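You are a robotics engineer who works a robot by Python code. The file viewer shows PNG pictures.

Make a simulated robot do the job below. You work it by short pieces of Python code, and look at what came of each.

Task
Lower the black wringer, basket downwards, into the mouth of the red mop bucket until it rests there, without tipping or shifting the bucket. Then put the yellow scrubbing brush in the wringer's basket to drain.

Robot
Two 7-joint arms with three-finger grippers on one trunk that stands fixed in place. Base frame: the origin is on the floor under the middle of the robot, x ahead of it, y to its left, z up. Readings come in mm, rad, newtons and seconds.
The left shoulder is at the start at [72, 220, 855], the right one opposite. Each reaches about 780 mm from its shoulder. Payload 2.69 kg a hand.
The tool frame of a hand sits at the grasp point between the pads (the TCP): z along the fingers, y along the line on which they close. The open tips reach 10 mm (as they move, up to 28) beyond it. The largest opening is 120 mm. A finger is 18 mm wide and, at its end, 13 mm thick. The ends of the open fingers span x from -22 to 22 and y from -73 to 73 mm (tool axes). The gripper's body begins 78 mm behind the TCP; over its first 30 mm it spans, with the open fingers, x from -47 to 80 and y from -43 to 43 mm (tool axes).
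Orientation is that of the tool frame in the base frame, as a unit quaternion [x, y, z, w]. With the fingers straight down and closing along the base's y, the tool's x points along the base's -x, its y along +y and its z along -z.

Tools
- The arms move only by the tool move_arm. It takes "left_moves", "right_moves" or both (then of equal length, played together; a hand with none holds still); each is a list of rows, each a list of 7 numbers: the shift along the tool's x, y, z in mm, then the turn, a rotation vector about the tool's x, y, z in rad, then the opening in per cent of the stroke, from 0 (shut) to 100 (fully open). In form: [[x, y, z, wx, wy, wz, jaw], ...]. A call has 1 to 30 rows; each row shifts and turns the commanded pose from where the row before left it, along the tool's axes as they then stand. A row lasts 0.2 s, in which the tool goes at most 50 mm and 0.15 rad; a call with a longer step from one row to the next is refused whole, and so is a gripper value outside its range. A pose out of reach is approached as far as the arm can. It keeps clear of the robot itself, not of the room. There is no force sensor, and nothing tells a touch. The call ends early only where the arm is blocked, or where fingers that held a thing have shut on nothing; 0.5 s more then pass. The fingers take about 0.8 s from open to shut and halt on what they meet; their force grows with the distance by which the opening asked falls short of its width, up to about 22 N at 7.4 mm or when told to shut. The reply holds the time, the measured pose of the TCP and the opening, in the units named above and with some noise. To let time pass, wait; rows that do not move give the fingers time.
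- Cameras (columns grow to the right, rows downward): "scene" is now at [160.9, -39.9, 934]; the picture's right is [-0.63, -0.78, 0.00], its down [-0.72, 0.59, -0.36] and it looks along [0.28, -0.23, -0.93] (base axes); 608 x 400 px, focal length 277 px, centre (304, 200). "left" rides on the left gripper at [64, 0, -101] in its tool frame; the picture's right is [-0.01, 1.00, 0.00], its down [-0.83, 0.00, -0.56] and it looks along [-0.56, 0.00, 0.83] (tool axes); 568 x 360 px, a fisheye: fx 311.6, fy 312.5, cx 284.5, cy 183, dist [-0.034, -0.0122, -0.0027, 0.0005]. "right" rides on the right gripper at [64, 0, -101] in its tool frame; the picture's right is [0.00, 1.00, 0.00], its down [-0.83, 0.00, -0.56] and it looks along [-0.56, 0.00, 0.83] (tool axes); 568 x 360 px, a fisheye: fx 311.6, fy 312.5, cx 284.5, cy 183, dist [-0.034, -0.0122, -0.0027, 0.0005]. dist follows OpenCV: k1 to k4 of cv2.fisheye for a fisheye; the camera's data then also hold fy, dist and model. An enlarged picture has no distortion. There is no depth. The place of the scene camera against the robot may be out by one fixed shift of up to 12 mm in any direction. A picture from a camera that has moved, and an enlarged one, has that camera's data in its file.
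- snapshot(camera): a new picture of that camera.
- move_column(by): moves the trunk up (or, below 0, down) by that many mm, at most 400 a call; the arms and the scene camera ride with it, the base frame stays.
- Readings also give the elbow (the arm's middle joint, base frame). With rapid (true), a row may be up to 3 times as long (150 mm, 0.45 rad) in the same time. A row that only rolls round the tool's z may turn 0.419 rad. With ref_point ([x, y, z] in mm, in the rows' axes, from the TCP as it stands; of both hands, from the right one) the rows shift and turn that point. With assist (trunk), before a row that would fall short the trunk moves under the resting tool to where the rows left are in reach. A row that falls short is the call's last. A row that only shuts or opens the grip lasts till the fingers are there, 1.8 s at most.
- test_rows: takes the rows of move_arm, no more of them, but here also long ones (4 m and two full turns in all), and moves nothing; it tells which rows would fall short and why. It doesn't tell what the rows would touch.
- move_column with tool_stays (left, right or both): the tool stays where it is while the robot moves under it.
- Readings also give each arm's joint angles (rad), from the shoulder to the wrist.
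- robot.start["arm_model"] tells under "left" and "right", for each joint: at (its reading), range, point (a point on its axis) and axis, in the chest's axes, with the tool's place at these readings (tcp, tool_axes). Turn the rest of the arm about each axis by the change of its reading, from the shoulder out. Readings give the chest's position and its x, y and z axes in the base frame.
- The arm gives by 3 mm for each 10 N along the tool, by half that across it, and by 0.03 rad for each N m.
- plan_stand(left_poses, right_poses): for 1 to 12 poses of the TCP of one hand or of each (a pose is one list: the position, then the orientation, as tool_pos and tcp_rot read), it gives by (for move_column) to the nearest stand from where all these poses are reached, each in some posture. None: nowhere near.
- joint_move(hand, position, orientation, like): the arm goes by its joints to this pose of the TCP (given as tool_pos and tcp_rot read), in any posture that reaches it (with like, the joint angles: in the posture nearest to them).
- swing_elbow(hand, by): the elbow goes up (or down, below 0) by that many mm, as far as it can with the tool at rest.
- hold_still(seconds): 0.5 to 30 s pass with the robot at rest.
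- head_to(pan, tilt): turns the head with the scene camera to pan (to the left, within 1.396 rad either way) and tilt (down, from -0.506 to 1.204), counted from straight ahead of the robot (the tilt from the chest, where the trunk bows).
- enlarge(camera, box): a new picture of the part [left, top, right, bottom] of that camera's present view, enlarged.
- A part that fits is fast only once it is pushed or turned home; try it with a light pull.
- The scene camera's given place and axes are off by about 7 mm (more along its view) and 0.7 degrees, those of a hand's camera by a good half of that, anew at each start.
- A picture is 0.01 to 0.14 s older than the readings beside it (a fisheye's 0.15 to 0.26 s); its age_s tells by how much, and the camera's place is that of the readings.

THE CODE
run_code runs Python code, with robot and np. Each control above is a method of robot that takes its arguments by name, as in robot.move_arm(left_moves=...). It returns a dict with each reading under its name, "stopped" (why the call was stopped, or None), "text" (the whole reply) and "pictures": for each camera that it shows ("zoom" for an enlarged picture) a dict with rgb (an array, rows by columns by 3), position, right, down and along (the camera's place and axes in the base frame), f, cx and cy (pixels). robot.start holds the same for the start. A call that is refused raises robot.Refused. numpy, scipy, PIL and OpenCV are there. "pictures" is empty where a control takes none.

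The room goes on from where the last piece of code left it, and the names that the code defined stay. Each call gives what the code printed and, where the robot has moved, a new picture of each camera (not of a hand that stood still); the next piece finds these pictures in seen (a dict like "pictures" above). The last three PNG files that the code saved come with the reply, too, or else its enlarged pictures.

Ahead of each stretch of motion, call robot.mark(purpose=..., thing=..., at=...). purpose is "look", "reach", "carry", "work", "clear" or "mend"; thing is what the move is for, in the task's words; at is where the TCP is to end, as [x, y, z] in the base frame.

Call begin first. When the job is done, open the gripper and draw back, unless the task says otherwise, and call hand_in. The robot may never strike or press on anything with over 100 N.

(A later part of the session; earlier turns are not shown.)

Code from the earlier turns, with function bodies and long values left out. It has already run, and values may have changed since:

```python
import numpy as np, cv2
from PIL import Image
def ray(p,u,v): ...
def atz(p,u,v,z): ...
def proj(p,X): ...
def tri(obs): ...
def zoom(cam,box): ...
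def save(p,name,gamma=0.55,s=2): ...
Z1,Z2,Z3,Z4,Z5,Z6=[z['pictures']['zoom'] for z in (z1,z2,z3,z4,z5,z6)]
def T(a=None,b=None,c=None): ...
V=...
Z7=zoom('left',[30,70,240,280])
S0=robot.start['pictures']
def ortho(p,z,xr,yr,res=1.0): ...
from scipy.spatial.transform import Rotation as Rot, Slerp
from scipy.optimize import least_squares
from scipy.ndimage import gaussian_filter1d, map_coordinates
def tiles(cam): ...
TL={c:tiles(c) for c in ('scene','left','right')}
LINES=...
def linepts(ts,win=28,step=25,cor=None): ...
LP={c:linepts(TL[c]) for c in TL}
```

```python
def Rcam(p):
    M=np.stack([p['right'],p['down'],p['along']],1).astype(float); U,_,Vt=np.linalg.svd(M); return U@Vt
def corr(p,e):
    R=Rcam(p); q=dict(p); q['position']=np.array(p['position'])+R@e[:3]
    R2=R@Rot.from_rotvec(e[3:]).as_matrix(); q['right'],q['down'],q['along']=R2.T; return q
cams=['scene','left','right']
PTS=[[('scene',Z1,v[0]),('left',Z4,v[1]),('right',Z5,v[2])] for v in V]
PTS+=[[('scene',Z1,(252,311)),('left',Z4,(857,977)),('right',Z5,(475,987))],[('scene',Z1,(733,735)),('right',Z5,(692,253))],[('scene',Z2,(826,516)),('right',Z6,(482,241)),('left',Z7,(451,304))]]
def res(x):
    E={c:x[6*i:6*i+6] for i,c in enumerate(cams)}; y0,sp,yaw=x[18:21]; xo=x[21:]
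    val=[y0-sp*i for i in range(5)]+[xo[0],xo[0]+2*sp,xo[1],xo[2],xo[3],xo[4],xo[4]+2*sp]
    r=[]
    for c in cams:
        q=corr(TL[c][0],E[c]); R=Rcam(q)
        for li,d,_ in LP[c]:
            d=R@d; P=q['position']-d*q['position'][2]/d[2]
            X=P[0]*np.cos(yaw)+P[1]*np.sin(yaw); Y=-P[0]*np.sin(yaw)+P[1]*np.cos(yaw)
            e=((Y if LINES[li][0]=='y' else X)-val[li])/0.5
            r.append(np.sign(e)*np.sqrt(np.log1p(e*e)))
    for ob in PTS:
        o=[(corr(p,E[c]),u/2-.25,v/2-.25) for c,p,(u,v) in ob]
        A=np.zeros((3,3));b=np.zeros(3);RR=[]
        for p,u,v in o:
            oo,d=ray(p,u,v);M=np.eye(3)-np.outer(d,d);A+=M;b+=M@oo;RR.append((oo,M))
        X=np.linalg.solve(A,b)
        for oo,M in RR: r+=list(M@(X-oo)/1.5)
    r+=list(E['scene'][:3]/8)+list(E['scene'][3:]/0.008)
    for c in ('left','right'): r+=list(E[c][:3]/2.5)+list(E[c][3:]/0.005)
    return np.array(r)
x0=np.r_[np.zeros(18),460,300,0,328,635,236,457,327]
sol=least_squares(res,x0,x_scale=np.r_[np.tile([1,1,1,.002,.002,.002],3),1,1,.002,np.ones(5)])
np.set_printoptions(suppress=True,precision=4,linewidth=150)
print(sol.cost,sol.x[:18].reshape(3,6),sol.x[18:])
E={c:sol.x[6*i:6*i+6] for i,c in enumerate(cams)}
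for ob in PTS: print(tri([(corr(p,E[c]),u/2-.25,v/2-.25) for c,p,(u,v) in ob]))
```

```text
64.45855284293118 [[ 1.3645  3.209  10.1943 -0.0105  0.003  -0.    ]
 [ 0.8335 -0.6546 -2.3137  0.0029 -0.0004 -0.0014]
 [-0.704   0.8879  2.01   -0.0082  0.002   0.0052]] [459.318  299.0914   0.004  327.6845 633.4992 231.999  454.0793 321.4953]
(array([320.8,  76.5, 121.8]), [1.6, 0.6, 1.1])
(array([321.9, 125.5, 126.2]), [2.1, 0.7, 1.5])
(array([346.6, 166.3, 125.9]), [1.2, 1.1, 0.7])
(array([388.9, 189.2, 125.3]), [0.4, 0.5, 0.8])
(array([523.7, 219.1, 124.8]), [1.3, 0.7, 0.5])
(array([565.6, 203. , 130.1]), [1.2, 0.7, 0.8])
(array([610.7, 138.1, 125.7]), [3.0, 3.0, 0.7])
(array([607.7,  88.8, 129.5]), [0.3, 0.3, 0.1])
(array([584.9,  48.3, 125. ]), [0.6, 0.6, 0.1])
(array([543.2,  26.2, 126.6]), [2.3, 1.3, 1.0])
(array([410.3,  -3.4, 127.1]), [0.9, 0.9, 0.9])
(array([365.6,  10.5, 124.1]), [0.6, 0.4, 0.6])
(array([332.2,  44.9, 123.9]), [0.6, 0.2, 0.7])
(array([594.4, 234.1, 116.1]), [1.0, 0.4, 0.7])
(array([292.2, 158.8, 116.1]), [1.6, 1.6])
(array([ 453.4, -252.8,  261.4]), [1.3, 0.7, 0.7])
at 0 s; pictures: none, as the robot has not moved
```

```python
C=lambda p,c: corr(p,E[c])
# outer top edge of the bucket's rim, picked in the 2x pictures
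rim={'scene':(Z2,[(268,375),(285,292),(330,224),(400,160),(480,104),(560,71),(635,60),(720,72),(800,109),(865,163),(902,222),(914,290),(895,375),(860,432),(810,487),(750,537),(680,576),(610,598),(540,606),(460,596),(400,569),(340,520),(290,456)]),
     'right':(Z6,[(72,650),(88,555),(135,464),(210,390),(310,336),(420,297),(530,276),(640,269),(740,281),(840,314),(915,368),(965,435),(815,886),(720,932),(620,965),(520,985),(420,989),(320,976),(230,940),(160,885),(108,812),(80,730)]),
     'left':(Z7,[(180,535),(200,462),(270,399),(360,360),(460,338),(560,335),(660,347),(760,381),(850,425),(930,490),(990,565),(1030,650),(1046,730),(1030,810),(980,863),(900,902),(800,923),(700,928),(600,920),(250,700),(200,620)])}
def se(par,t):
    cx,cy,a,b,n,yaw=par
    x=a*np.sign(np.cos(t))*np.abs(np.cos(t))**(2/n); y=b*np.sign(np.sin(t))*np.abs(np.sin(t))**(2/n)
    return np.stack([cx+x*np.cos(yaw)-y*np.sin(yaw),cy+x*np.sin(yaw)+y*np.cos(yaw)],1)
def sed(par,P):
    cx,cy,a,b,n,yaw=par; d=P[:,:2]-[cx,cy]
    x=d[:,0]*np.cos(yaw)+d[:,1]*np.sin(yaw); y=-d[:,0]*np.sin(yaw)+d[:,1]*np.cos(yaw)
    k=(np.abs(x/a)**n+np.abs(y/b)**n)**(1/n); return np.hypot(x,y)*(1-1/k)
def rr(x):
    return np.concatenate([sed(x[:6],np.array([atz(C(p,c),u/2-.25,v/2-.25,x[6]) for u,v in pts])) for c,(p,pts) in rim.items()])
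s=least_squares(rr,[600,-230,150,180,2.4,0.1,280]); print(s.x,np.round(s.fun,1))
BK=s.x
def grid(im,xr,yr,res,step=50):
    im=np.ascontiguousarray((255*(im/255.)**0.6).astype(np.uint8))
    for x in range(int(np.ceil(xr[0]/step))*step,xr[1],step):
        v=int(round((xr[1]-x)/res)); cv2.line(im,(0,v),(im.shape[1],v),(0,200,0),1); cv2.putText(im,str(x),(2,v-2),0,.45,(0,0,255),1)
    for y in range(int(np.ceil(yr[0]/step))*step,yr[1],step):
        u=int(round((yr[1]-y)/res)); cv2.line(im,(u,0),(u,im.shape[0]),(0,200,0),1); cv2.putText(im,str(y),(u+2,12),0,.45,(0,0,255),1)
    return im
def og(p,z,xr,yr,res,name): Image.fromarray(grid(ortho(p,z,xr,yr,res),xr,yr,res)).save(name)
og(C(Z1,'scene'),126,(270,640),(-30,260),0.4,'a.png')
og(C(Z4,'left'),126,(270,640),(-30,260),0.4,'b.png')
og(C(Z2,'scene'),BK[6],(410,790),(-440,-20),0.45,'c.png')
```

```text
[ 609.0873 -226.8118  150.1067  167.6463    2.2544    0.1597  285.0648] [-0.4  0.2 -0.8 -2.  -0.7  0.6  1.2  0.7  1.   0.8  0.5  0.4  1.4  1.5  1.5  1.2  0.4 -0.4 -0.1  0.8  0.4 -0.8 -1.  -1.5 -1.2 -0.1  0.3 -0.7 -0.1
 -0.  -0.2 -0.7 -0.4 -0.3  0.5 -0.3 -2.8 -1.5  1.2  0.9  0.6 -0.6 -1.5 -0.7 -0.8  0.4  0.1 -1.2 -0.6  0.3 -0.2 -0.3 -1.8 -0.8 -0.7  0.   0.8  1.2
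  2.6  1.5  0.7  0.6 -0.4  1.1 -0.1  0.1]
at 0 s; pictures: a.png, b.png, c.png
```

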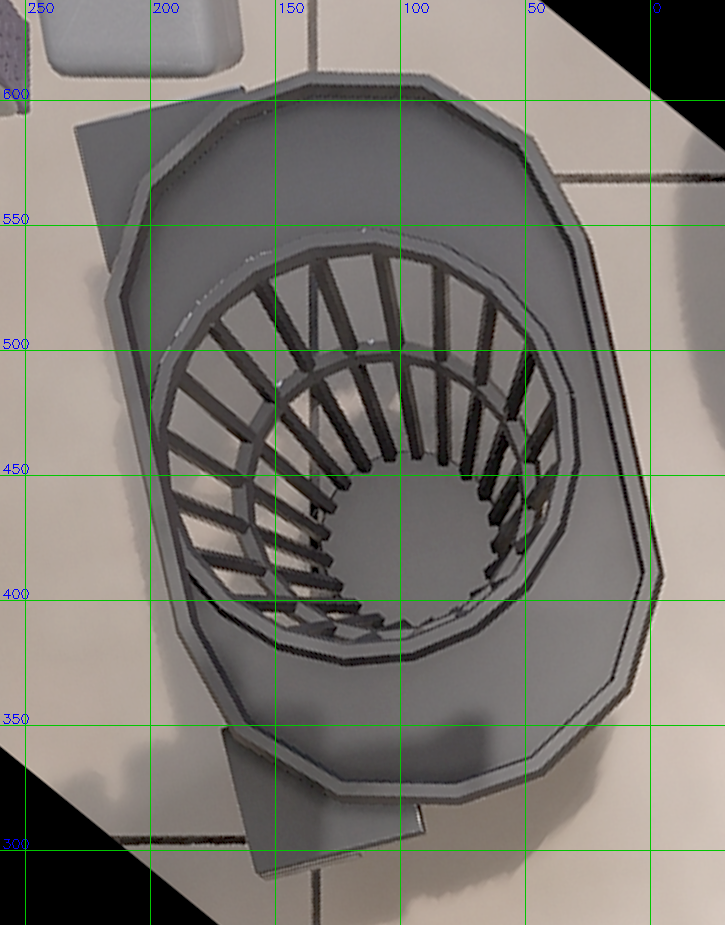

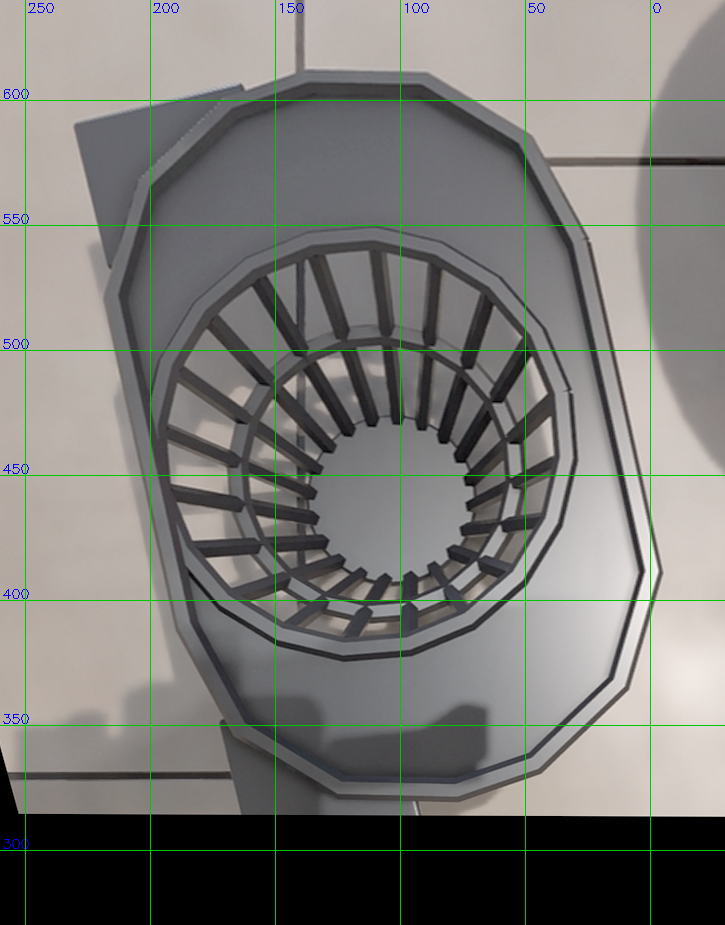

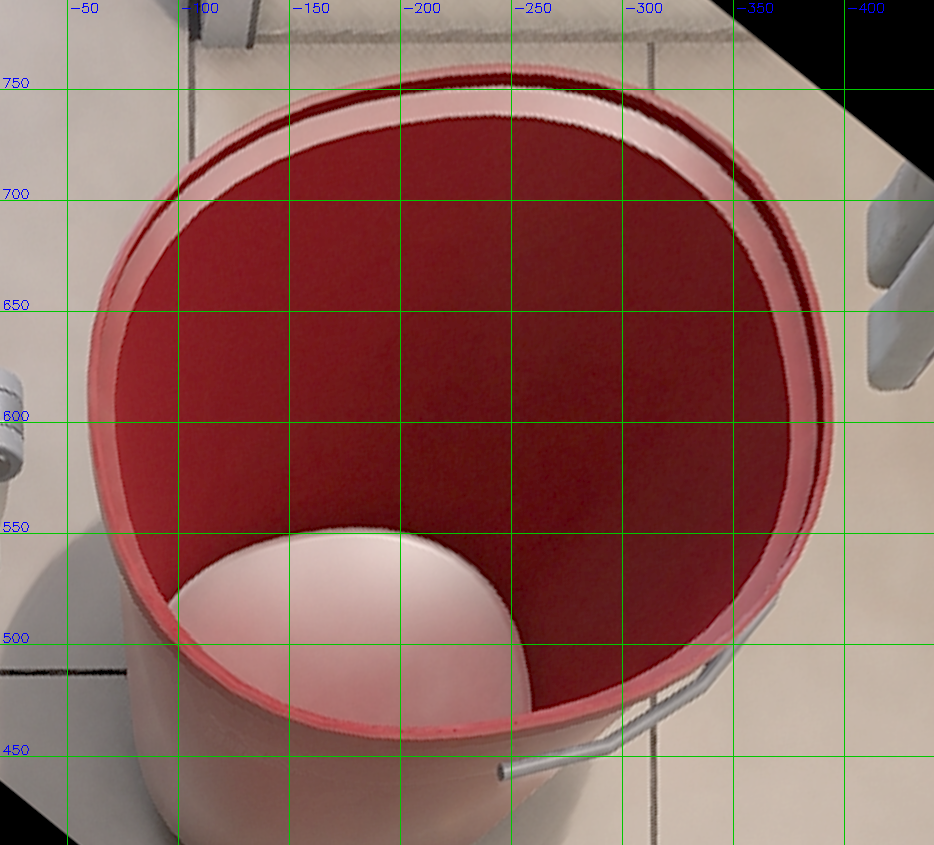

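```python
Z8=zoom('scene',[190,280,245,320]);save(Z8,'a.png',0.5)
Z9=zoom('right',[465,0,525,45]);save(Z9,'b.png',0.5)
Z10=zoom('left',[335,105,395,165]);save(Z10,'c.png',0.5)
```

```text
at 0 s; pictures: a.png, b.png, c.png
```

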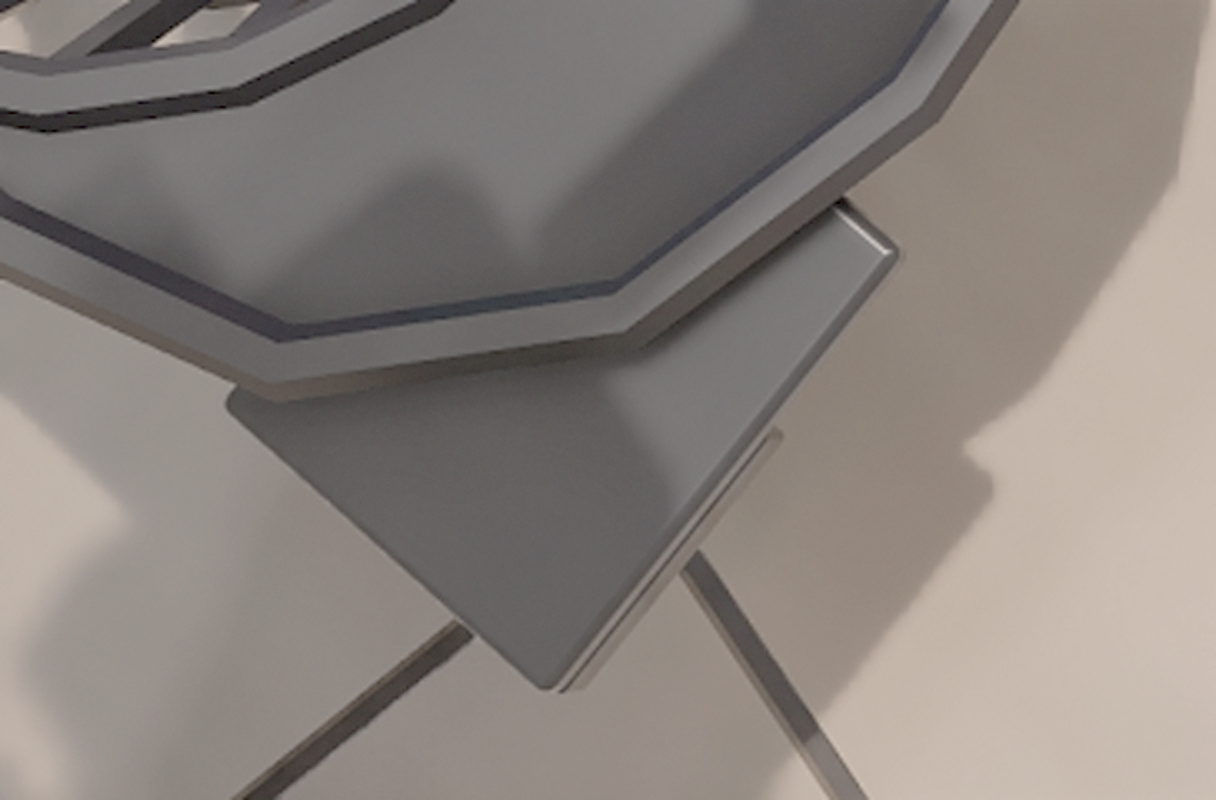

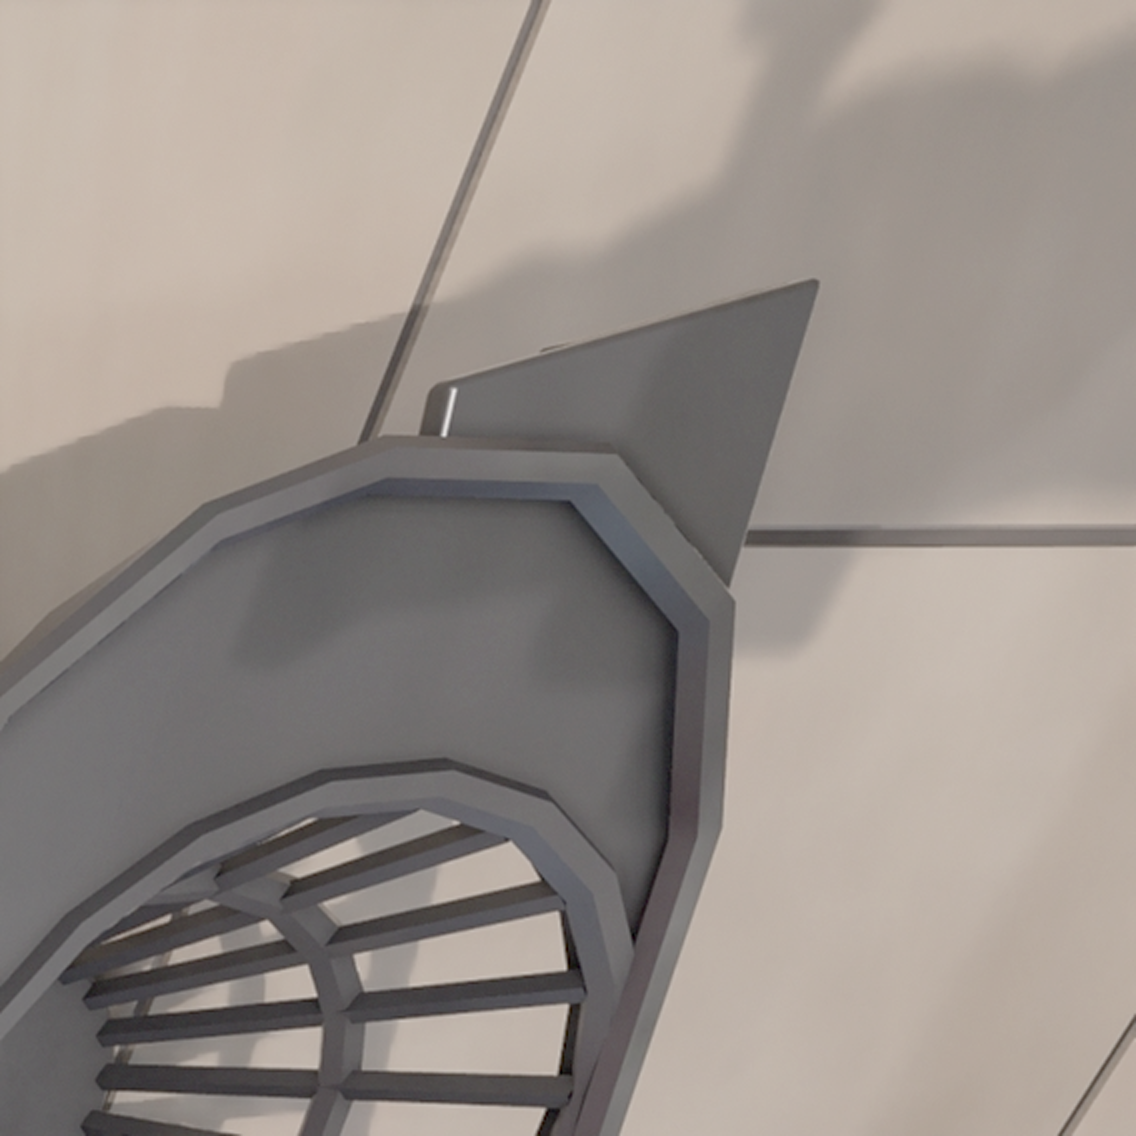

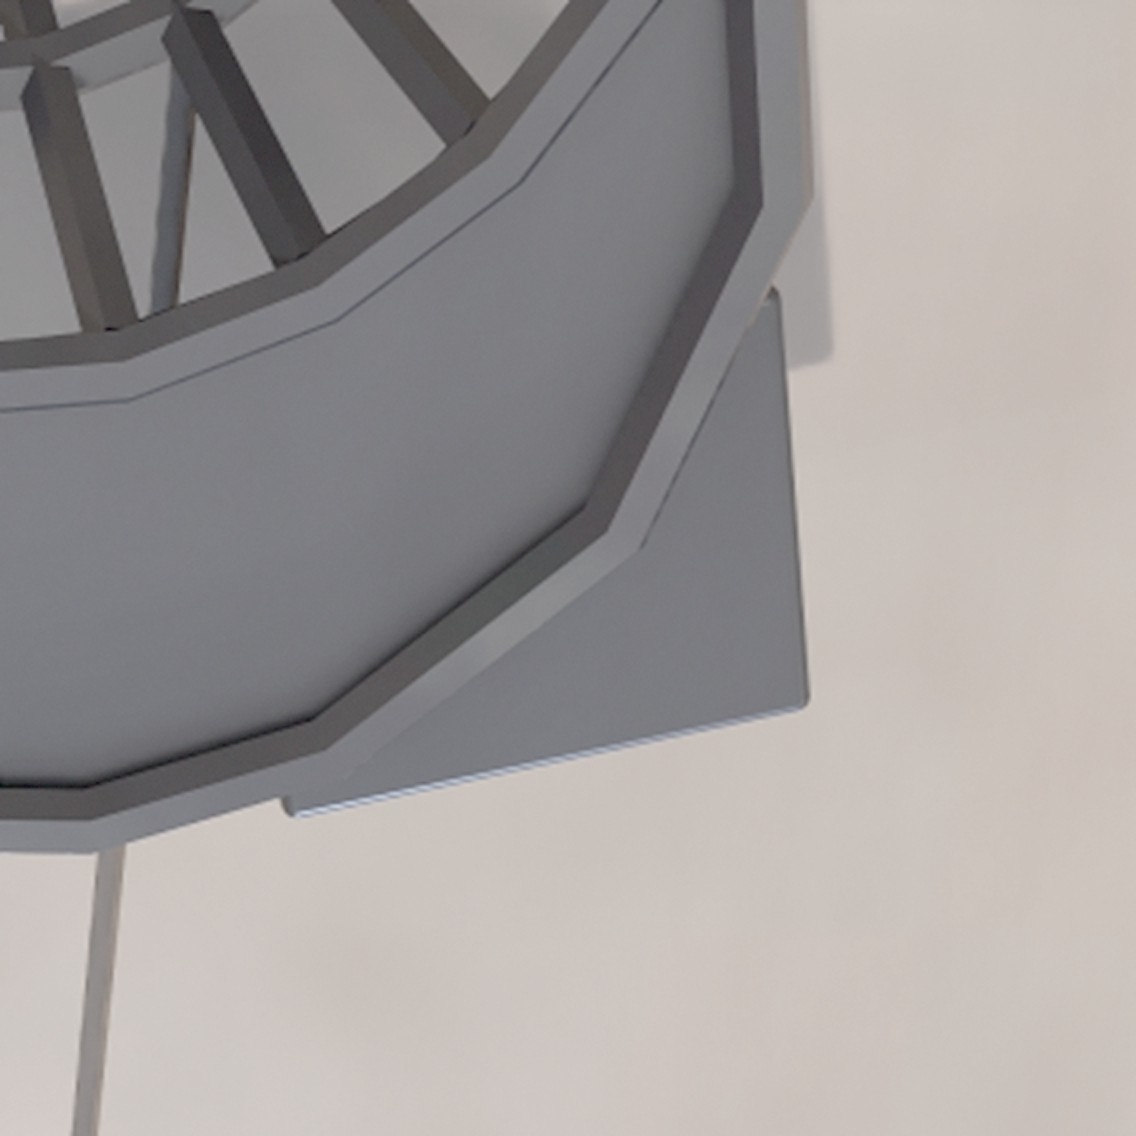

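```python
def Rdown(yaw): return Rot.from_euler('z',yaw)*Rot.from_quat([0,1,0,0])
def pose(p,R): return list(map(float,p))+list(map(float,R.as_quat()))
d=np.radians
for name,kw in {
 'R c pick':dict(right_poses=[pose([359,73,125],Rdown(d(-71)))]),
 'R c place':dict(right_poses=[pose([515,-320,300],Rdown(d(-74))),pose([515,-320,450],Rdown(d(-74)))]),
 'R c all':dict(right_poses=[pose([359,73,125],Rdown(d(-71))),pose([359,73,450],Rdown(d(-71))),pose([515,-320,300],Rdown(d(-74))),pose([515,-320,450],Rdown(d(-74)))]),
 'R b all':dict(right_poses=[pose([480,26,125],Rdown(d(13))),pose([635,-360,300],Rdown(d(10))),pose([635,-360,450],Rdown(d(10)))]),
 'L c place':dict(left_poses=[pose([515,-320,300],Rdown(d(-74)))]),
 'L a place':dict(left_poses=[pose([605,-200,300],Rot.from_euler('x',d(-20))*Rdown(d(10)))]),
 'R brush':dict(right_poses=[pose([200,-470,50],Rdown(d(50)))]),
 }.items():
    print(name,robot.plan_stand(**kw)['text'])
save(zoom('left',[400,0,568,300]),'a.png',0.8,1.5)
save(zoom('scene',[0,200,300,400]),'b.png',0.8,1.5)
save(zoom('right',[440,40,500,135]),'c.png',0.5,2)
```

```text
R c pick by: None
R c place by: -200.0
R c all by: None
R b all by: None
L c place by: None
L a place by: None
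R brush by: -200.0
at 0 s; pictures: scene, a.png, b.png, c.png
```

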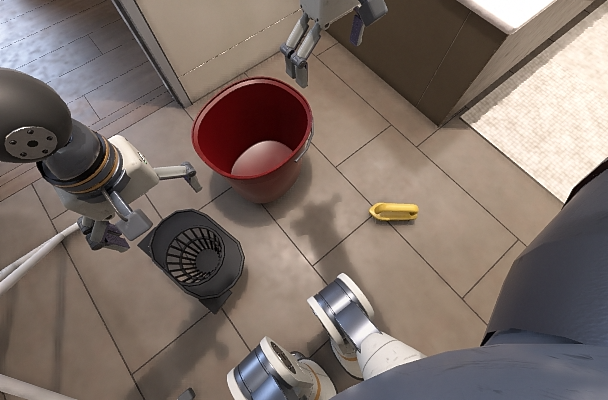

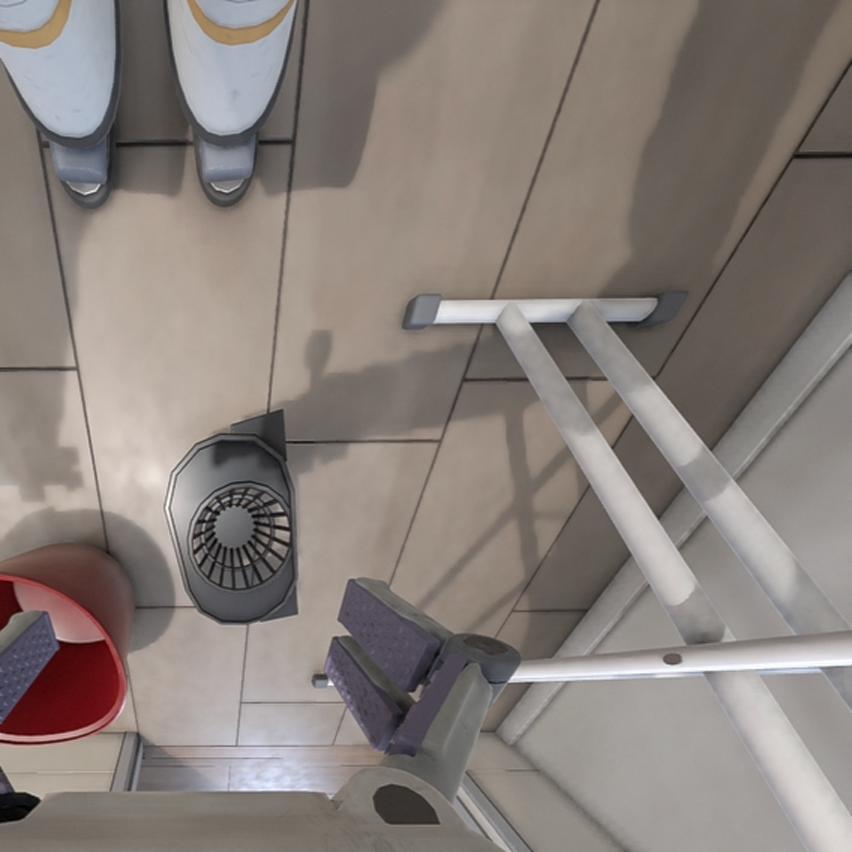

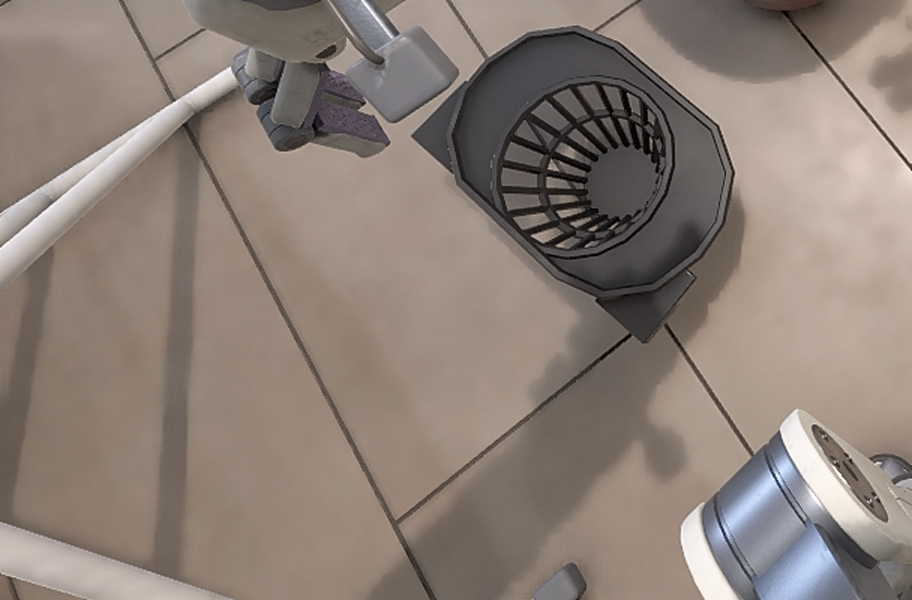

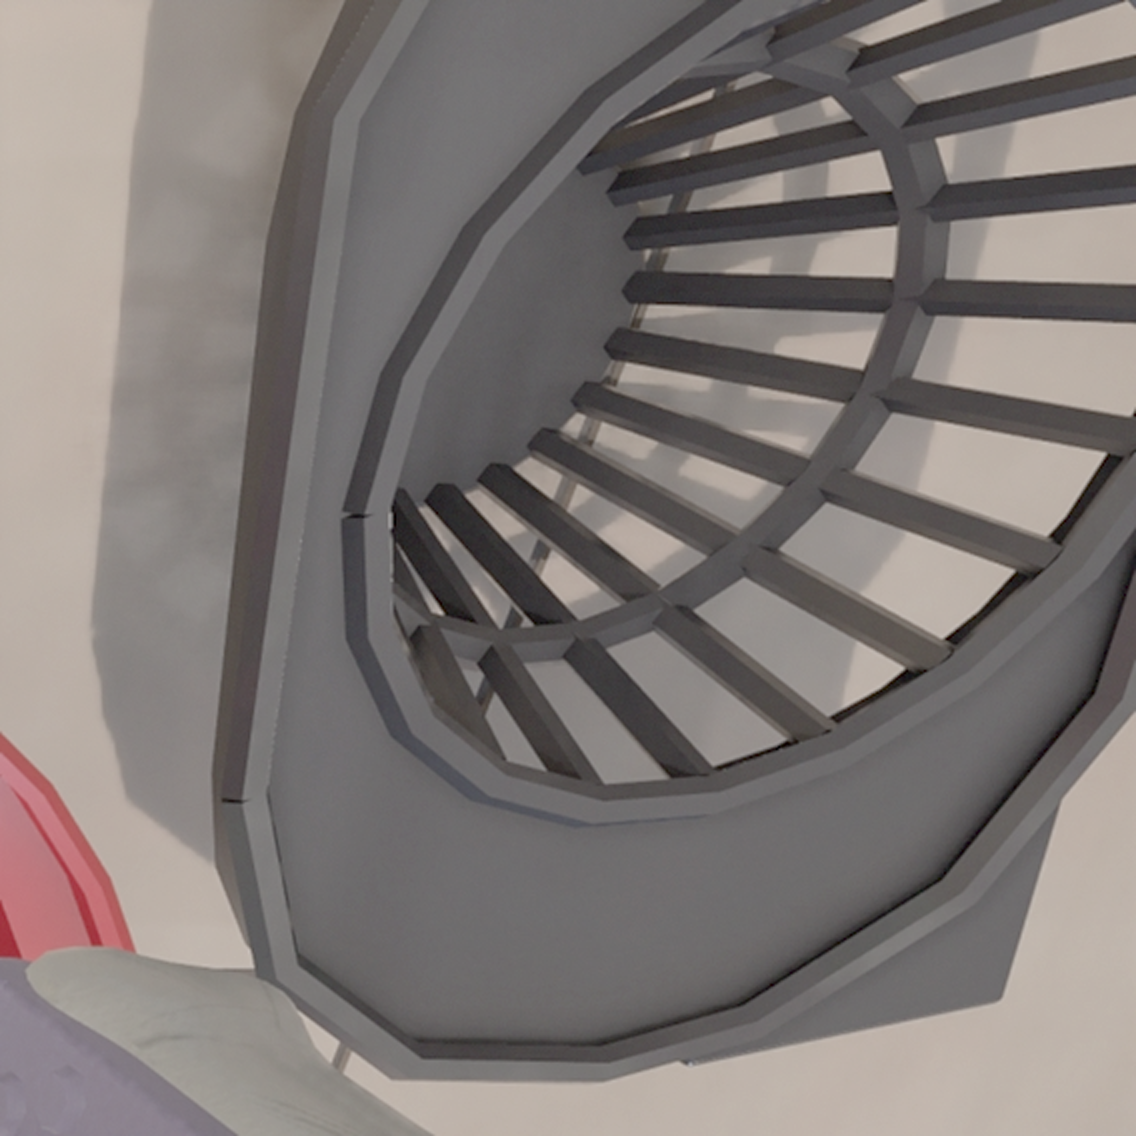

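```python
def ps(hand,*P): return robot.plan_stand(**{hand+'_poses':[pose(*p) for p in P]})['text']
for yaw in (-71,-49,13,109):
    print('R',yaw,[ps('right',(p,Rdown(d(yaw)))) for p in ([359,73,125],[375,50,125],[480,26,125],[375,-50,125],[375,-150,125],[375,50,300])])
for yaw in (-71,13,109):
    print('L',yaw,[ps('left',(p,Rdown(d(yaw)))) for p in ([359,73,125],[480,26,125],[445,200,125],[500,-150,300],[500,-200,300],[500,-250,300],[600,-100,300],[600,-150,300])])
for t in (20,30,45):
    print('L tilt',t,[ps('left',(p,Rot.from_euler('z',d(10))*Rot.from_euler('x',d(-t))*Rdown(0))) for p in ([445,200,125],[605,-200,300],[605,-200,430],[600,-150,300])])
print('R',[ps('right',(p,Rdown(d(10)))) for p in ([635,-360,300],[635,-360,430],[620,-280,400],[620,-280,260])])
```

```text
R -71 ['by: None', 'by: None', 'by: None', 'by: -100.0', 'by: -200.0', 'by: None']
R -49 ['by: None', 'by: None', 'by: None', 'by: -100.0', 'by: -200.0', 'by: None']
R 13 ['by: None', 'by: None', 'by: None', 'by: None', 'by: -200.0', 'by: None']
R 109 ['by: None', 'by: None', 'by: None', 'by: None', 'by: -200.0', 'by: None']
L -71 ['by: -200.0', 'by: -200.0', 'by: -200.0', 'by: None', 'by: None', 'by: None', 'by: None', 'by: None']
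L 13 ['by: -200.0', 'by: -200.0', 'by: -200.0', 'by: None', 'by: None', 'by: None', 'by: None', 'by: None']
L 109 ['by: -200.0', 'by: -200.0', 'by: -200.0', 'by: None', 'by: None', 'by: None', 'by: None', 'by: None']
L tilt 20 ['by: -200.0', 'by: None', 'by: None', 'by: None']
L tilt 30 ['by: -200.0', 'by: None', 'by: None', 'by: None']
L tilt 45 ['by: -200.0', 'by: None', 'by: -200.0', 'by: -200.0']
R ['by: None', 'by: -200.0', 'by: -200.0', 'by: -200.0']
at 0 s; pictures: scene
```

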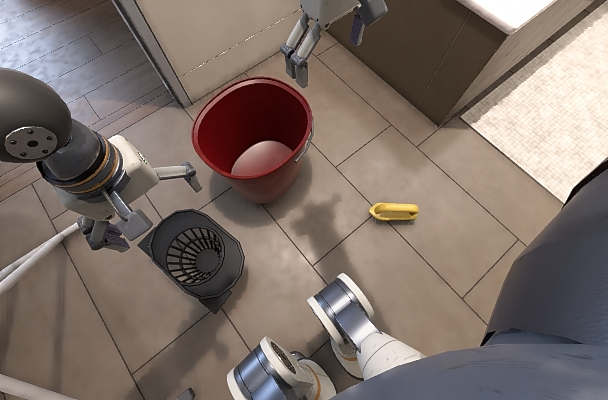

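```python
robot.mark(purpose='look',thing='room beside the ironing board for the left arm',at=[405,47,531])
r=robot.head_to(pan=0.75,tilt=0.75); print(r['text'])
```

```text
time_s: 2.0
left_tool_pos: [404.8, 46.8, 530.8]
left_tcp_rot: [0.001, 1.0, -0.001, -0.001]
left_finger_gap: 119.8
left_joint angles: [2.454, 0.209, 0.892, 1.826, 1.7, 0.913, -1.66]
left_elbow: [357.6, 258.8, 913.5]
right_tool_pos: [439.0, -318.3, 575.3]
right_tcp_rot: [0.001, 1.0, 0.0, -0.001]
right_finger_gap: 119.8
right_joint angles: [2.927, 0.202, -0.173, 1.841, -0.014, -0.447, -0.251]
right_elbow: [302.8, -283.6, 1022.4]
trunk travel left (down, up): [-223.0, 215.0]
chest position: [54.9, -0.9, 866.1]
chest axes: [[0.8134, 0.0, -0.5816], [0.0, 1.0, 0.0], [0.5816, 0.0, 0.8134]]
head pan, tilt: [0.75, 0.75]
at 2 s; pictures: scene
```

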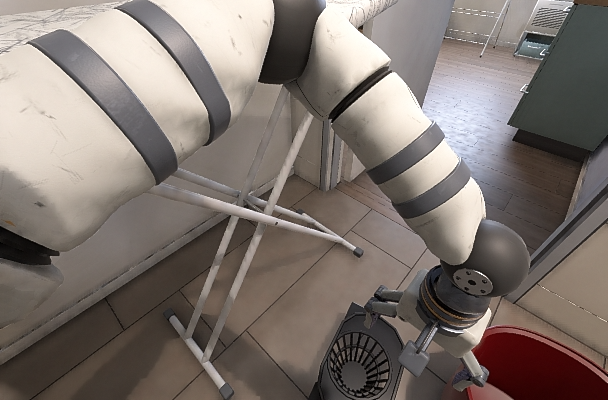

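```python
SL=C(seen['scene'],'scene'); print({a:b for a,b in SL.items() if a!='rgb'})
for n,(u,v) in dict(footA=(227,392),footB=(170,316),far=(358,252),far2=(304,216),leg1=(205,361),leg2=(188,336)).items(): print(n,atz(SL,u,v,15))
Za=zoom('scene',[290,0,440,100]); save(Za,'a.png',0.8,1.5)
Zb=zoom('scene',[0,0,150,100]); save(Zb,'b.png',0.8,1.5)
Zc=zoom('scene',[120,80,400,400]); save(Zc,'c.png',0.8,1.5)
def aty(p,u,v,y):
    o,dd=ray(p,u,v); return o+dd*(y-o[1])/dd[1]
for y in (440,480,520): print(y,aty(SL,266,218,y),aty(SL,308,115,y),aty(SL,155,188,y))
for y in (350,400,450): print(y,aty(SL,358,25,y),aty(SL,395,2,y),aty(SL,10,56,y))
```

```text
{'position': array([188.0815,  69.1948, 961.5001]), 'right': array([ 0.6806, -0.7327,  0.0021]), 'down': array([-0.5043, -0.4705, -0.7241]), 'along': array([ 0.5315,  0.4918, -0.6897]), 'f': 276.9, 'cx': 304.0, 'cy': 200.0, 'age_s': 0.016}
footA [182.1776 362.3213  15.    ]
footB [179.3948 687.3684  15.    ]
far [841.2564 367.9927  15.    ]
far2 [838.0556 670.2925  15.    ]
leg1 [183.7788 478.0859  15.    ]
leg2 [186.9002 582.7123  15.    ]
440 [455.6354 440.     474.9618] [600.6847 440.     684.4739] [264.6339 440.     691.7308]
480 [484.4973 480.     422.4773] [645.1936 480.     654.5902] [272.8918 480.     662.6299]
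520 [513.3592 520.     369.9928] [689.7025 520.     624.7065] [281.1498 520.     633.529 ]
350 [615.19   350.     860.8363] [721.4547 350.     879.6403] [201.2722 350.     903.0285]
400 [691.2407 400.     842.9122] [816.4268 400.     865.0644] [203.621  400.     892.6171]
450 [767.2913 450.     824.9881] [911.3988 450.     850.4884] [205.9697 450.     882.2057]
at 2 s; pictures: a.png, b.png, c.png
```

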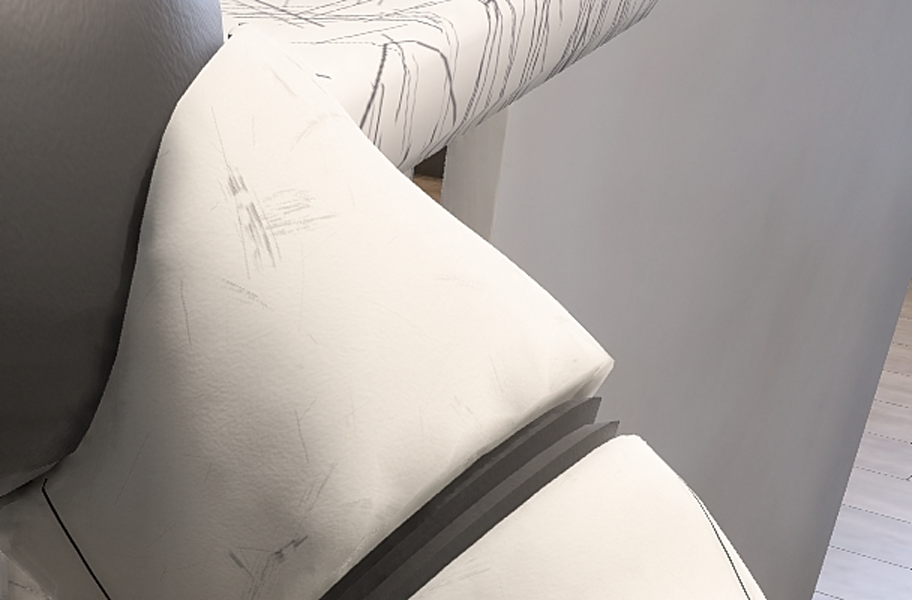

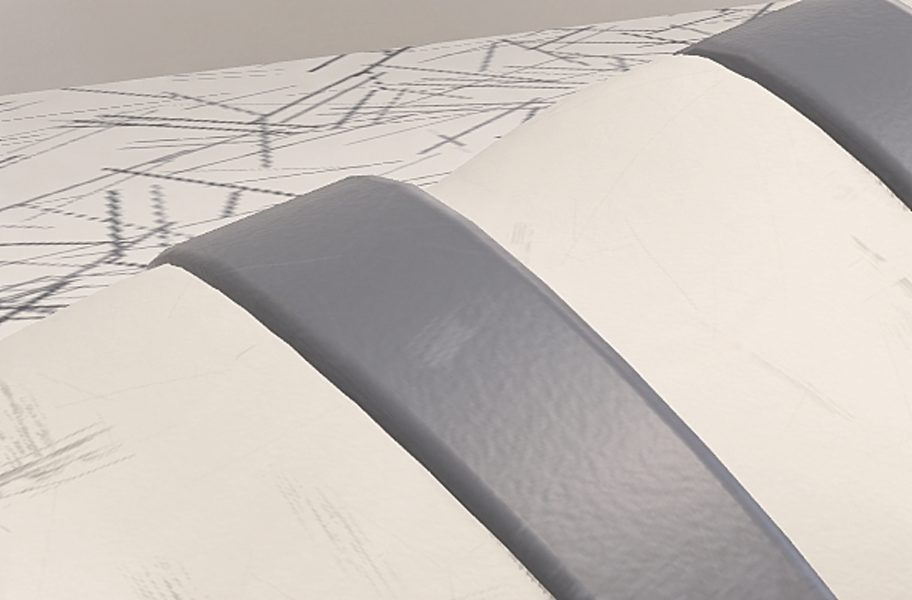

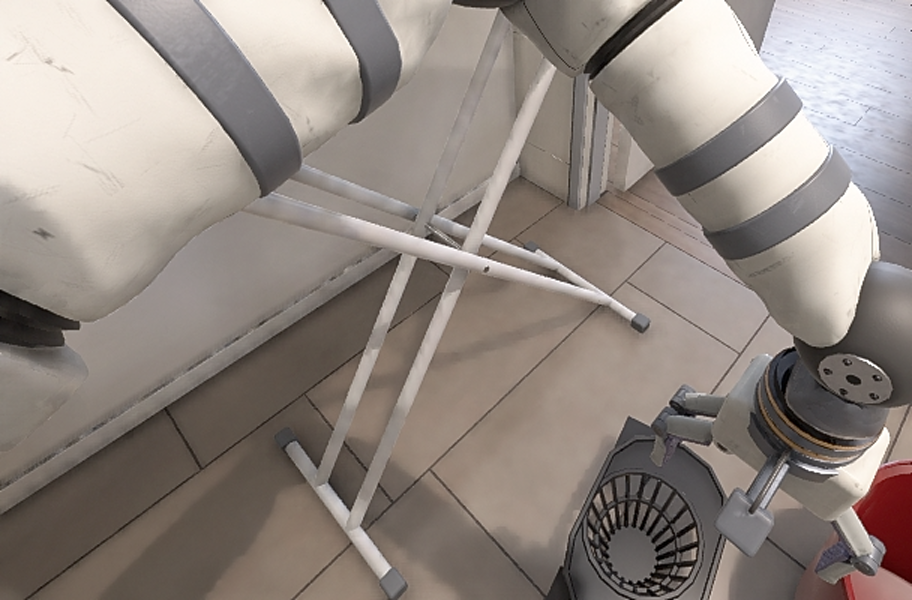

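```python
import time
t0=time.time()
B=[]
for y,z in ((-220,50),(-220,250),(-220,450),(-450,50),(-450,250),(-600,300)):
    lo,hi=250,850
    for i in range(7):
        m=(lo+hi)/2
        if 'None' in ps('right',([m,y,z],Rdown(0))): hi=m
        else: lo=m
    B.append([lo,y,z+220]); print(B[-1],ps('right',([lo,y,z],Rdown(0))),time.time()-t0)
B=np.array(B)
s=least_squares(lambda x:np.linalg.norm(B-[x[0],-220,x[1]],axis=1)-x[2],[150,650,550]);print(s.x,s.fun)
AM=robot.start['arm_model']
for h in AM:
    P=np.array(AM[h]['point']);print(np.linalg.norm(P[3]-P[1]),np.linalg.norm(P[5]-P[3]),np.linalg.norm(np.array(AM[h]['tcp'])-P[5]))
```

```text
[503.125, -220, 270] by: -200.0 0.4914553165435791
[629.6875, -220, 470] by: -200.0 0.9078214168548584
[657.8125, -220, 670] by: -200.0 1.3426973819732666
[428.125, -450, 270] by: -200.0 1.7746860980987549
[573.4375, -450, 470] by: -200.0 2.2527658939361572
[479.6875, -600, 520] by: -200.0 2.6992969512939453
[121.3006 647.1193 537.4576] [-0.793   0.8997 -0.458   0.3716 -0.1504  0.1301]
292.57228166728305 270.2415586100702 220.41717265222331
292.5809973323627 270.2943765600757 220.4171726522233
at 2 s; pictures: scene
```

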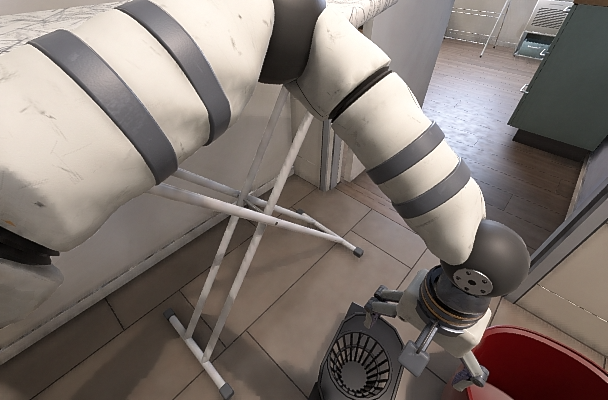

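```python
def fk(h,q,cp,cR):
    m=AM[h]; R=np.eye(3); t=np.zeros(3); pts=[];axs=[]
    for i in range(7):
        p=np.array(m['point'][i]); a=np.array(m['axis'][i]); a=a/np.linalg.norm(a)
        pts.append(cR@(R@p+t)+cp); axs.append(cR@R@a)
        Ri=Rot.from_rotvec(a*(q[i]-m['at'][i])).as_matrix()
        t=t+R@(p-Ri@p); R=R@Ri
    return cR@(R@np.array(m['tcp'])+t)+cp, cR@R@np.array(m['tool_axes']).T, np.array(pts), np.array(axs)
def ik(h,q,p,R,cp,cR,n=30):
    q=np.array(q,float); rg=np.array(AM[h]['range'])
    for _ in range(n):
        x,Rx,pts,axs=fk(h,q,cp,cR)
        e=np.r_[(p-x)/300,(R*Rot.from_matrix(Rx).inv()).as_rotvec()]
        if np.linalg.norm(e)<1e-4: break
        J=np.r_[np.cross(axs,x-pts).T/300,axs.T]
        for k in range(3):
            dq=J.T@np.linalg.solve(J@J.T+1e-4*np.eye(6),e)
            bad=((q+dq<rg[:,0]+.02)&(dq<0))|((q+dq>rg[:,1]-.02)&(dq>0))
            if not bad.any(): break
            J[:,bad]=0
        q=np.clip(q+dq*min(1,.3/max(abs(dq).max(),1e-9)),rg[:,0],rg[:,1])
    return q,np.linalg.norm(e),pts
st=robot.start; Q={}
for pend in (55,70):
  for h in ('left','right'):
    q=np.array(st[h+'_joint angles']); p0=np.array(st[h+'_tool_pos'])
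    for s_ in np.linspace(0,1,11):
        cR=Rot.from_euler('y',d(35.6+(pend-35.6)*s_)).as_matrix(); cp=np.array([55+57*s_,-1,866-200*s_])
        q,e,pts=ik(h,q,p0-[0,0,200*s_],Rdown(0),cp,cR)
        if round(s_*10)%2==0: print(pend,h,round(s_,1),q.round(2),round(e,3),pts[3].round())
    Q[h]=q
print(robot.test_rows(left_moves=[[0,0,80,0,0,0,100]])['text'])
```

```text
55 left 0.0 [ 2.45  0.21  0.89  1.82  1.71  0.92 -1.67] 0.0 [355. 258. 912.]
55 left 0.2 [ 2.52  0.22  0.9   1.86  1.68  0.92 -1.62] 0.0 [366. 261. 871.]
55 left 0.4 [ 2.59  0.23  0.91  1.91  1.64  0.93 -1.58] 0.0 [376. 263. 830.]
55 left 0.6 [ 2.65  0.24  0.92  1.95  1.61  0.94 -1.53] 0.0 [386. 266. 789.]
55 left 0.8 [ 2.72  0.24  0.93  1.99  1.58  0.95 -1.48] 0.0 [396. 268. 747.]
55 left 1.0 [ 2.78  0.25  0.95  2.03  1.55  0.97 -1.44] 0.0 [406. 269. 704.]
55 right 0.0 [ 2.93  0.2  -0.17  1.84 -0.01 -0.45 -0.25] 0.0 [ 301. -283. 1025.]
55 right 0.2 [ 2.92 -0.12 -0.44  1.89  0.84 -0.57 -0.95] 0.0 [ 327. -200.  971.]
55 right 0.4 [ 2.91 -0.29 -0.61  1.94  1.14 -0.73 -1.18] 0.0 [ 343. -155.  908.]
55 right 0.6 [ 2.94 -0.35 -0.68  1.98  1.25 -0.79 -1.26] 0.0 [ 353. -138.  858.]
55 right 0.8 [ 2.94 -0.35 -0.75  1.98  1.32 -0.87 -1.34] 0.051 [ 371. -140.  801.]
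55 right 1.0 [ 2.94 -0.35 -0.83  1.98  1.39 -0.95 -1.42] 0.096 [ 388. -141.  744.]
70 left 0.0 [ 2.45  0.21  0.89  1.82  1.71  0.92 -1.67] 0.0 [355. 258. 912.]
70 left 0.2 [ 2.57  0.23  0.91  1.86  1.67  0.94 -1.62] 0.0 [365. 263. 869.]
70 left 0.4 [ 2.68  0.24  0.94  1.9   1.63  0.96 -1.58] 0.0 [374. 267. 824.]
70 left 0.6 [ 2.78  0.26  0.96  1.94  1.6   0.98 -1.54] 0.0 [384. 272. 780.]
70 left 0.8 [ 2.89  0.28  0.99  1.98  1.56  1.01 -1.5 ] 0.0 [393. 276. 734.]
70 left 1.0 [ 2.94  0.32  1.07  2.01  1.5   1.1  -1.46] 0.0 [402. 287. 674.]
70 right 0.0 [ 2.93  0.2  -0.17  1.84 -0.01 -0.45 -0.25] 0.0 [ 301. -283. 1025.]
70 right 0.2 [ 2.94 -0.17 -0.5   1.89  0.94 -0.63 -1.02] 0.0 [ 329. -185.  963.]
70 right 0.4 [ 2.93 -0.31 -0.7   1.88  1.21 -0.83 -1.21] 0.045 [ 350. -151.  886.]
70 right 0.6 [ 2.93 -0.31 -0.84  1.84  1.31 -0.98 -1.3 ] 0.125 [ 372. -154.  816.]
70 right 0.8 [ 2.93 -0.31 -0.99  1.81  1.41 -1.14 -1.39] 0.192 [ 389. -156.  745.]
70 right 1.0 [ 2.93 -0.31 -1.15  1.81  1.51 -1.31 -1.46] 0.243 [ 403. -158.  674.]
every row is in reach
at 2 s; pictures: scene
```

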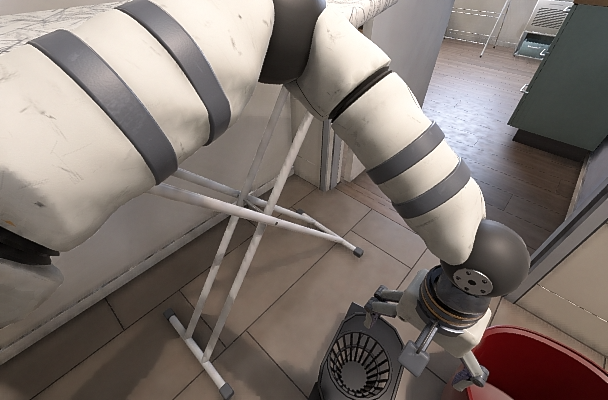

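```python
rng=np.random.default_rng(0)
def swivel(pts):
    S,El,W=pts[1],pts[3],pts[5]; a=(W-S)/np.linalg.norm(W-S); up=np.array([0,0,1.])-a*a[2]; up/=np.linalg.norm(up); rt=np.cross(a,up)
    return np.degrees(np.arctan2((El-S)@rt,(El-S)@up))
def fam(h,p,R,cp,cR,n=120):
    rg=np.array(AM[h]['range']); out=[]
    for _ in range(n):
        q,e,pts=ik(h,rng.uniform(rg[:,0],rg[:,1]),np.array(p,float),R,cp,cR,40)
        if e<1e-3: out.append((swivel(pts),q,pts[3]))
    return sorted(out,key=lambda a:a[0])
cR=Rot.from_euler('y',d(60)).as_matrix(); cp=np.array([111,-1,665.])
for n,p,R in (('pick',[359,73,125],Rdown(d(-71))),('lift',[350,0,450],Rdown(d(-71))),('above',[515,-320,450],Rdown(d(-74))),('place',[515,-320,300],Rdown(d(-74)))):
    F=fam('right',p,R,cp,cR,60); print(n,len(F))
    for f in F[::max(1,len(F)//7)]+F[-1:]: print('  ',round(f[0]),f[1].round(2),f[2].round())
```

```text
pick 6
   61 [ 2.3  -0.32  0.7   1.27  1.44  0.76 -0.11] [ 371. -112.  542.]
   67 [ 2.26 -0.28  0.77  1.27  1.37  0.82 -0.13] [ 371. -122.  532.]
   90 [ 2.07 -0.14  1.06  1.27  1.11  1.06 -0.23] [ 357. -157.  488.]
   99 [ 1.99 -0.1   1.18  1.27 -2.13 -1.14  2.86] [ 347. -166.  470.]
   114 [ 1.85 -0.06  1.39  1.27  0.84  1.27 -0.38] [ 325. -177.  442.]
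   129 [ 1.7  -0.04  1.59  1.27  0.67  1.38 -0.5 ] [ 297. -180.  418.]
   129 [ 1.7  -0.04  1.59  1.27  0.67  1.38 -0.5 ] [ 297. -180.  418.]
lift 2
   92 [2.63 0.24 1.65 2.14 1.62 1.63 0.  ] [ 411. -263.  652.]
   94 [2.6  0.24 1.67 2.14 1.61 1.66 0.  ] [ 411. -262.  644.]
   94 [2.6  0.24 1.67 2.14 1.61 1.66 0.  ] [ 411. -262.  644.]
above 6
   70 [ 0.02  2.16 -2.23  1.73  1.83  1.34 -1.23] [ 285. -451.  726.]
   85 [ 2.82  1.06  1.37  1.73 -1.47 -1.54  1.95] [ 285. -462.  676.]
   96 [ 2.55  1.06  1.74  1.73  1.55  1.68 -1.19] [ 287. -462.  641.]
   101 [ 2.42  1.05  1.91  1.73  1.5   1.75 -1.19] [ 288. -460.  624.]
   103 [ 2.37  1.04  1.99  1.73 -1.67 -1.78  1.95] [ 289. -458.  616.]
   108 [-0.89  2.14 -0.99  1.73 -1.73 -1.86  1.94] [ 291. -454.  599.]
   108 [-0.89  2.14 -0.99  1.73 -1.73 -1.86  1.94] [ 291. -454.  599.]
place 6
   -46 [ 2.88 -0.3  -0.72  1.63  1.28 -0.81  0.19] [ 401. -154.  701.]
   71 [ 2.62  0.97  1.12  1.63  1.55  1.13 -1.19] [ 307. -447.  636.]
   76 [ 2.52  0.99  1.27  1.63  1.49  1.19 -1.19] [ 301. -450.  622.]
   79 [ 2.46  1.    1.36  1.63 -1.68 -1.23  1.95] [ 298. -452.  613.]
   94 [-1.03  2.14 -1.3   1.63  1.29  1.43 -1.23] [ 283. -451.  567.]
   107 [ 1.87  0.93  2.19  1.63  1.15  1.58 -1.29] [ 274. -441.  530.]
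   107 [ 1.87  0.93  2.19  1.63  1.15  1.58 -1.29] [ 274. -441.  530.]
at 2 s; pictures: none, as the robot has not moved
```

```python
from scipy.interpolate import PchipInterpolator
last=r
def cur(h): return np.array(last[h+'_tool_pos'],float),Rot.from_quat(last[h+'_tcp_rot'])
def dense(h,wps,start=None):
    p0,R0=start or cur(h)
    P=np.array([p0]+[w[0] for w in wps],float); RV=np.array([np.zeros(3)]+[(w[1]*R0.inv()).as_rotvec() for w in wps])
    seg=np.maximum(np.maximum(np.linalg.norm(np.diff(P,axis=0),axis=1),330*np.linalg.norm(np.diff(RV,axis=0),axis=1)),1e-3)
    s=np.r_[0,np.cumsum(seg)]; ss=np.linspace(0,s[-1],600)
    Y=PchipInterpolator(s,np.c_[P,RV])(ss)
    L=np.r_[0,np.cumsum(np.maximum(np.linalg.norm(np.diff(Y[:,:3],axis=0),axis=1),330*np.linalg.norm(np.diff(Y[:,3:],axis=0),axis=1))+1e-9)]
    return Y,L,R0
def sample(h,wps,n,start=None):
    Y,L,R0=dense(h,wps,start)
    w=np.minimum(1,np.minimum(np.arange(1,n+1),np.arange(n,0,-1))/2.5); u=np.r_[0,np.cumsum(w)]/w.sum()*L[-1]
    Z=np.stack([np.interp(u,L,Y[:,i]) for i in range(6)],1)
    return [(z[:3],Rot.from_rotvec(z[3:])*R0) for z in Z]
def torows(PP,j0,j1=None):
    j=np.linspace(j0,j0 if j1 is None else j1,len(PP))[1:]
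    return [[float(x) for x in np.r_[a[1].inv().apply(b[0]-a[0]),(a[1].inv()*b[1]).as_rotvec(),jj]] for a,b,jj in zip(PP[:-1],PP[1:],j)]
def nrows(h,wps,step): return int(max(2,np.ceil(dense(h,wps)[1][-1]/step+1.6)))
def sim(h,PP,every=2):
    q=np.array(last[h+'_joint angles']); cp=np.array(last['chest position']); cR=np.array(last['chest axes']).T
    for i,(p,R) in enumerate(PP):
        q,e,pts=ik(h,q,p,R,cp,cR)
        if i%every==0 or i==len(PP)-1: print(h,i,p.round(),q.round(2),round(e,3),'elbow',pts[3].round(),'wrist',pts[5].round(),round(swivel(pts)))
def go(**kw):
    global last
    last=robot.move_arm(**kw); print(last['text']); return last
wp=[([365,-170,500],Rdown(d(-45)))]
PP=sample('right',wp,nrows('right',wp,42)); sim('right',PP)
rows=torows(PP,100); t=robot.test_rows(right_moves=rows)['text']; print(t)
if 'every row' in t:
    robot.mark(purpose='reach',thing='black wringer',at=[359,73,125])
    go(right_moves=rows)
```

```text
right 0 [ 439. -318.  575.] [ 2.93  0.2  -0.17  1.84 -0.01 -0.46 -0.25] 0.0 elbow [ 301. -283. 1025.] wrist [ 439. -318.  796.] 0
right 2 [ 425. -290.  561.] [ 2.91  0.12 -0.14  1.92  0.08 -0.37 -0.11] 0.0 elbow [ 307. -261. 1023.] wrist [ 426. -291.  782.] -2
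right 4 [ 402. -244.  538.] [ 2.86  0.01 -0.08  2.02  0.25 -0.23  0.1 ] 0.0 elbow [ 317. -225. 1014.] wrist [ 402. -244.  758.] -3
right 6 [ 379. -198.  514.] [ 2.81 -0.1   0.02  2.09  0.43 -0.11  0.3 ] 0.0 elbow [ 324. -191.  999.] wrist [ 379. -198.  735.] -3
right 8 [ 365. -170.  500.] [ 2.77 -0.16  0.08  2.11  0.55 -0.04  0.42] 0.0 elbow [ 327. -171.  988.] wrist [ 365. -170.  720.] -1
every row is in reach
time_s: 4.0
left_tool_pos: [404.9, 46.8, 530.8]
left_tcp_rot: [0.0, 1.0, -0.001, -0.001]
left_finger_gap: 119.8
left_joint angles: [2.454, 0.209, 0.892, 1.826, 1.7, 0.913, -1.66]
left_elbow: [357.6, 258.8, 913.5]
right_tool_pos: [366.3, -169.7, 499.0]
right_tcp_rot: [0.383, 0.924, 0.002, 0.0]
right_finger_gap: 119.8
right_joint angles: [2.763, -0.155, 0.079, 2.105, 0.548, -0.035, 0.412]
right_elbow: [329.3, -170.6, 987.9]
right joints allow a turn about the tool's z of: [3.491, -5.236]
trunk travel left (down, up): [-223.0, 215.0]
chest position: [54.9, -1.0, 866.1]
chest axes: [[0.8134, 0.0001, -0.5817], [0.0, 1.0, 0.0001], [0.5817, -0.0001, 0.8134]]
head pan, tilt: [0.75, 0.75]
at 4 s; pictures: scene, right
```

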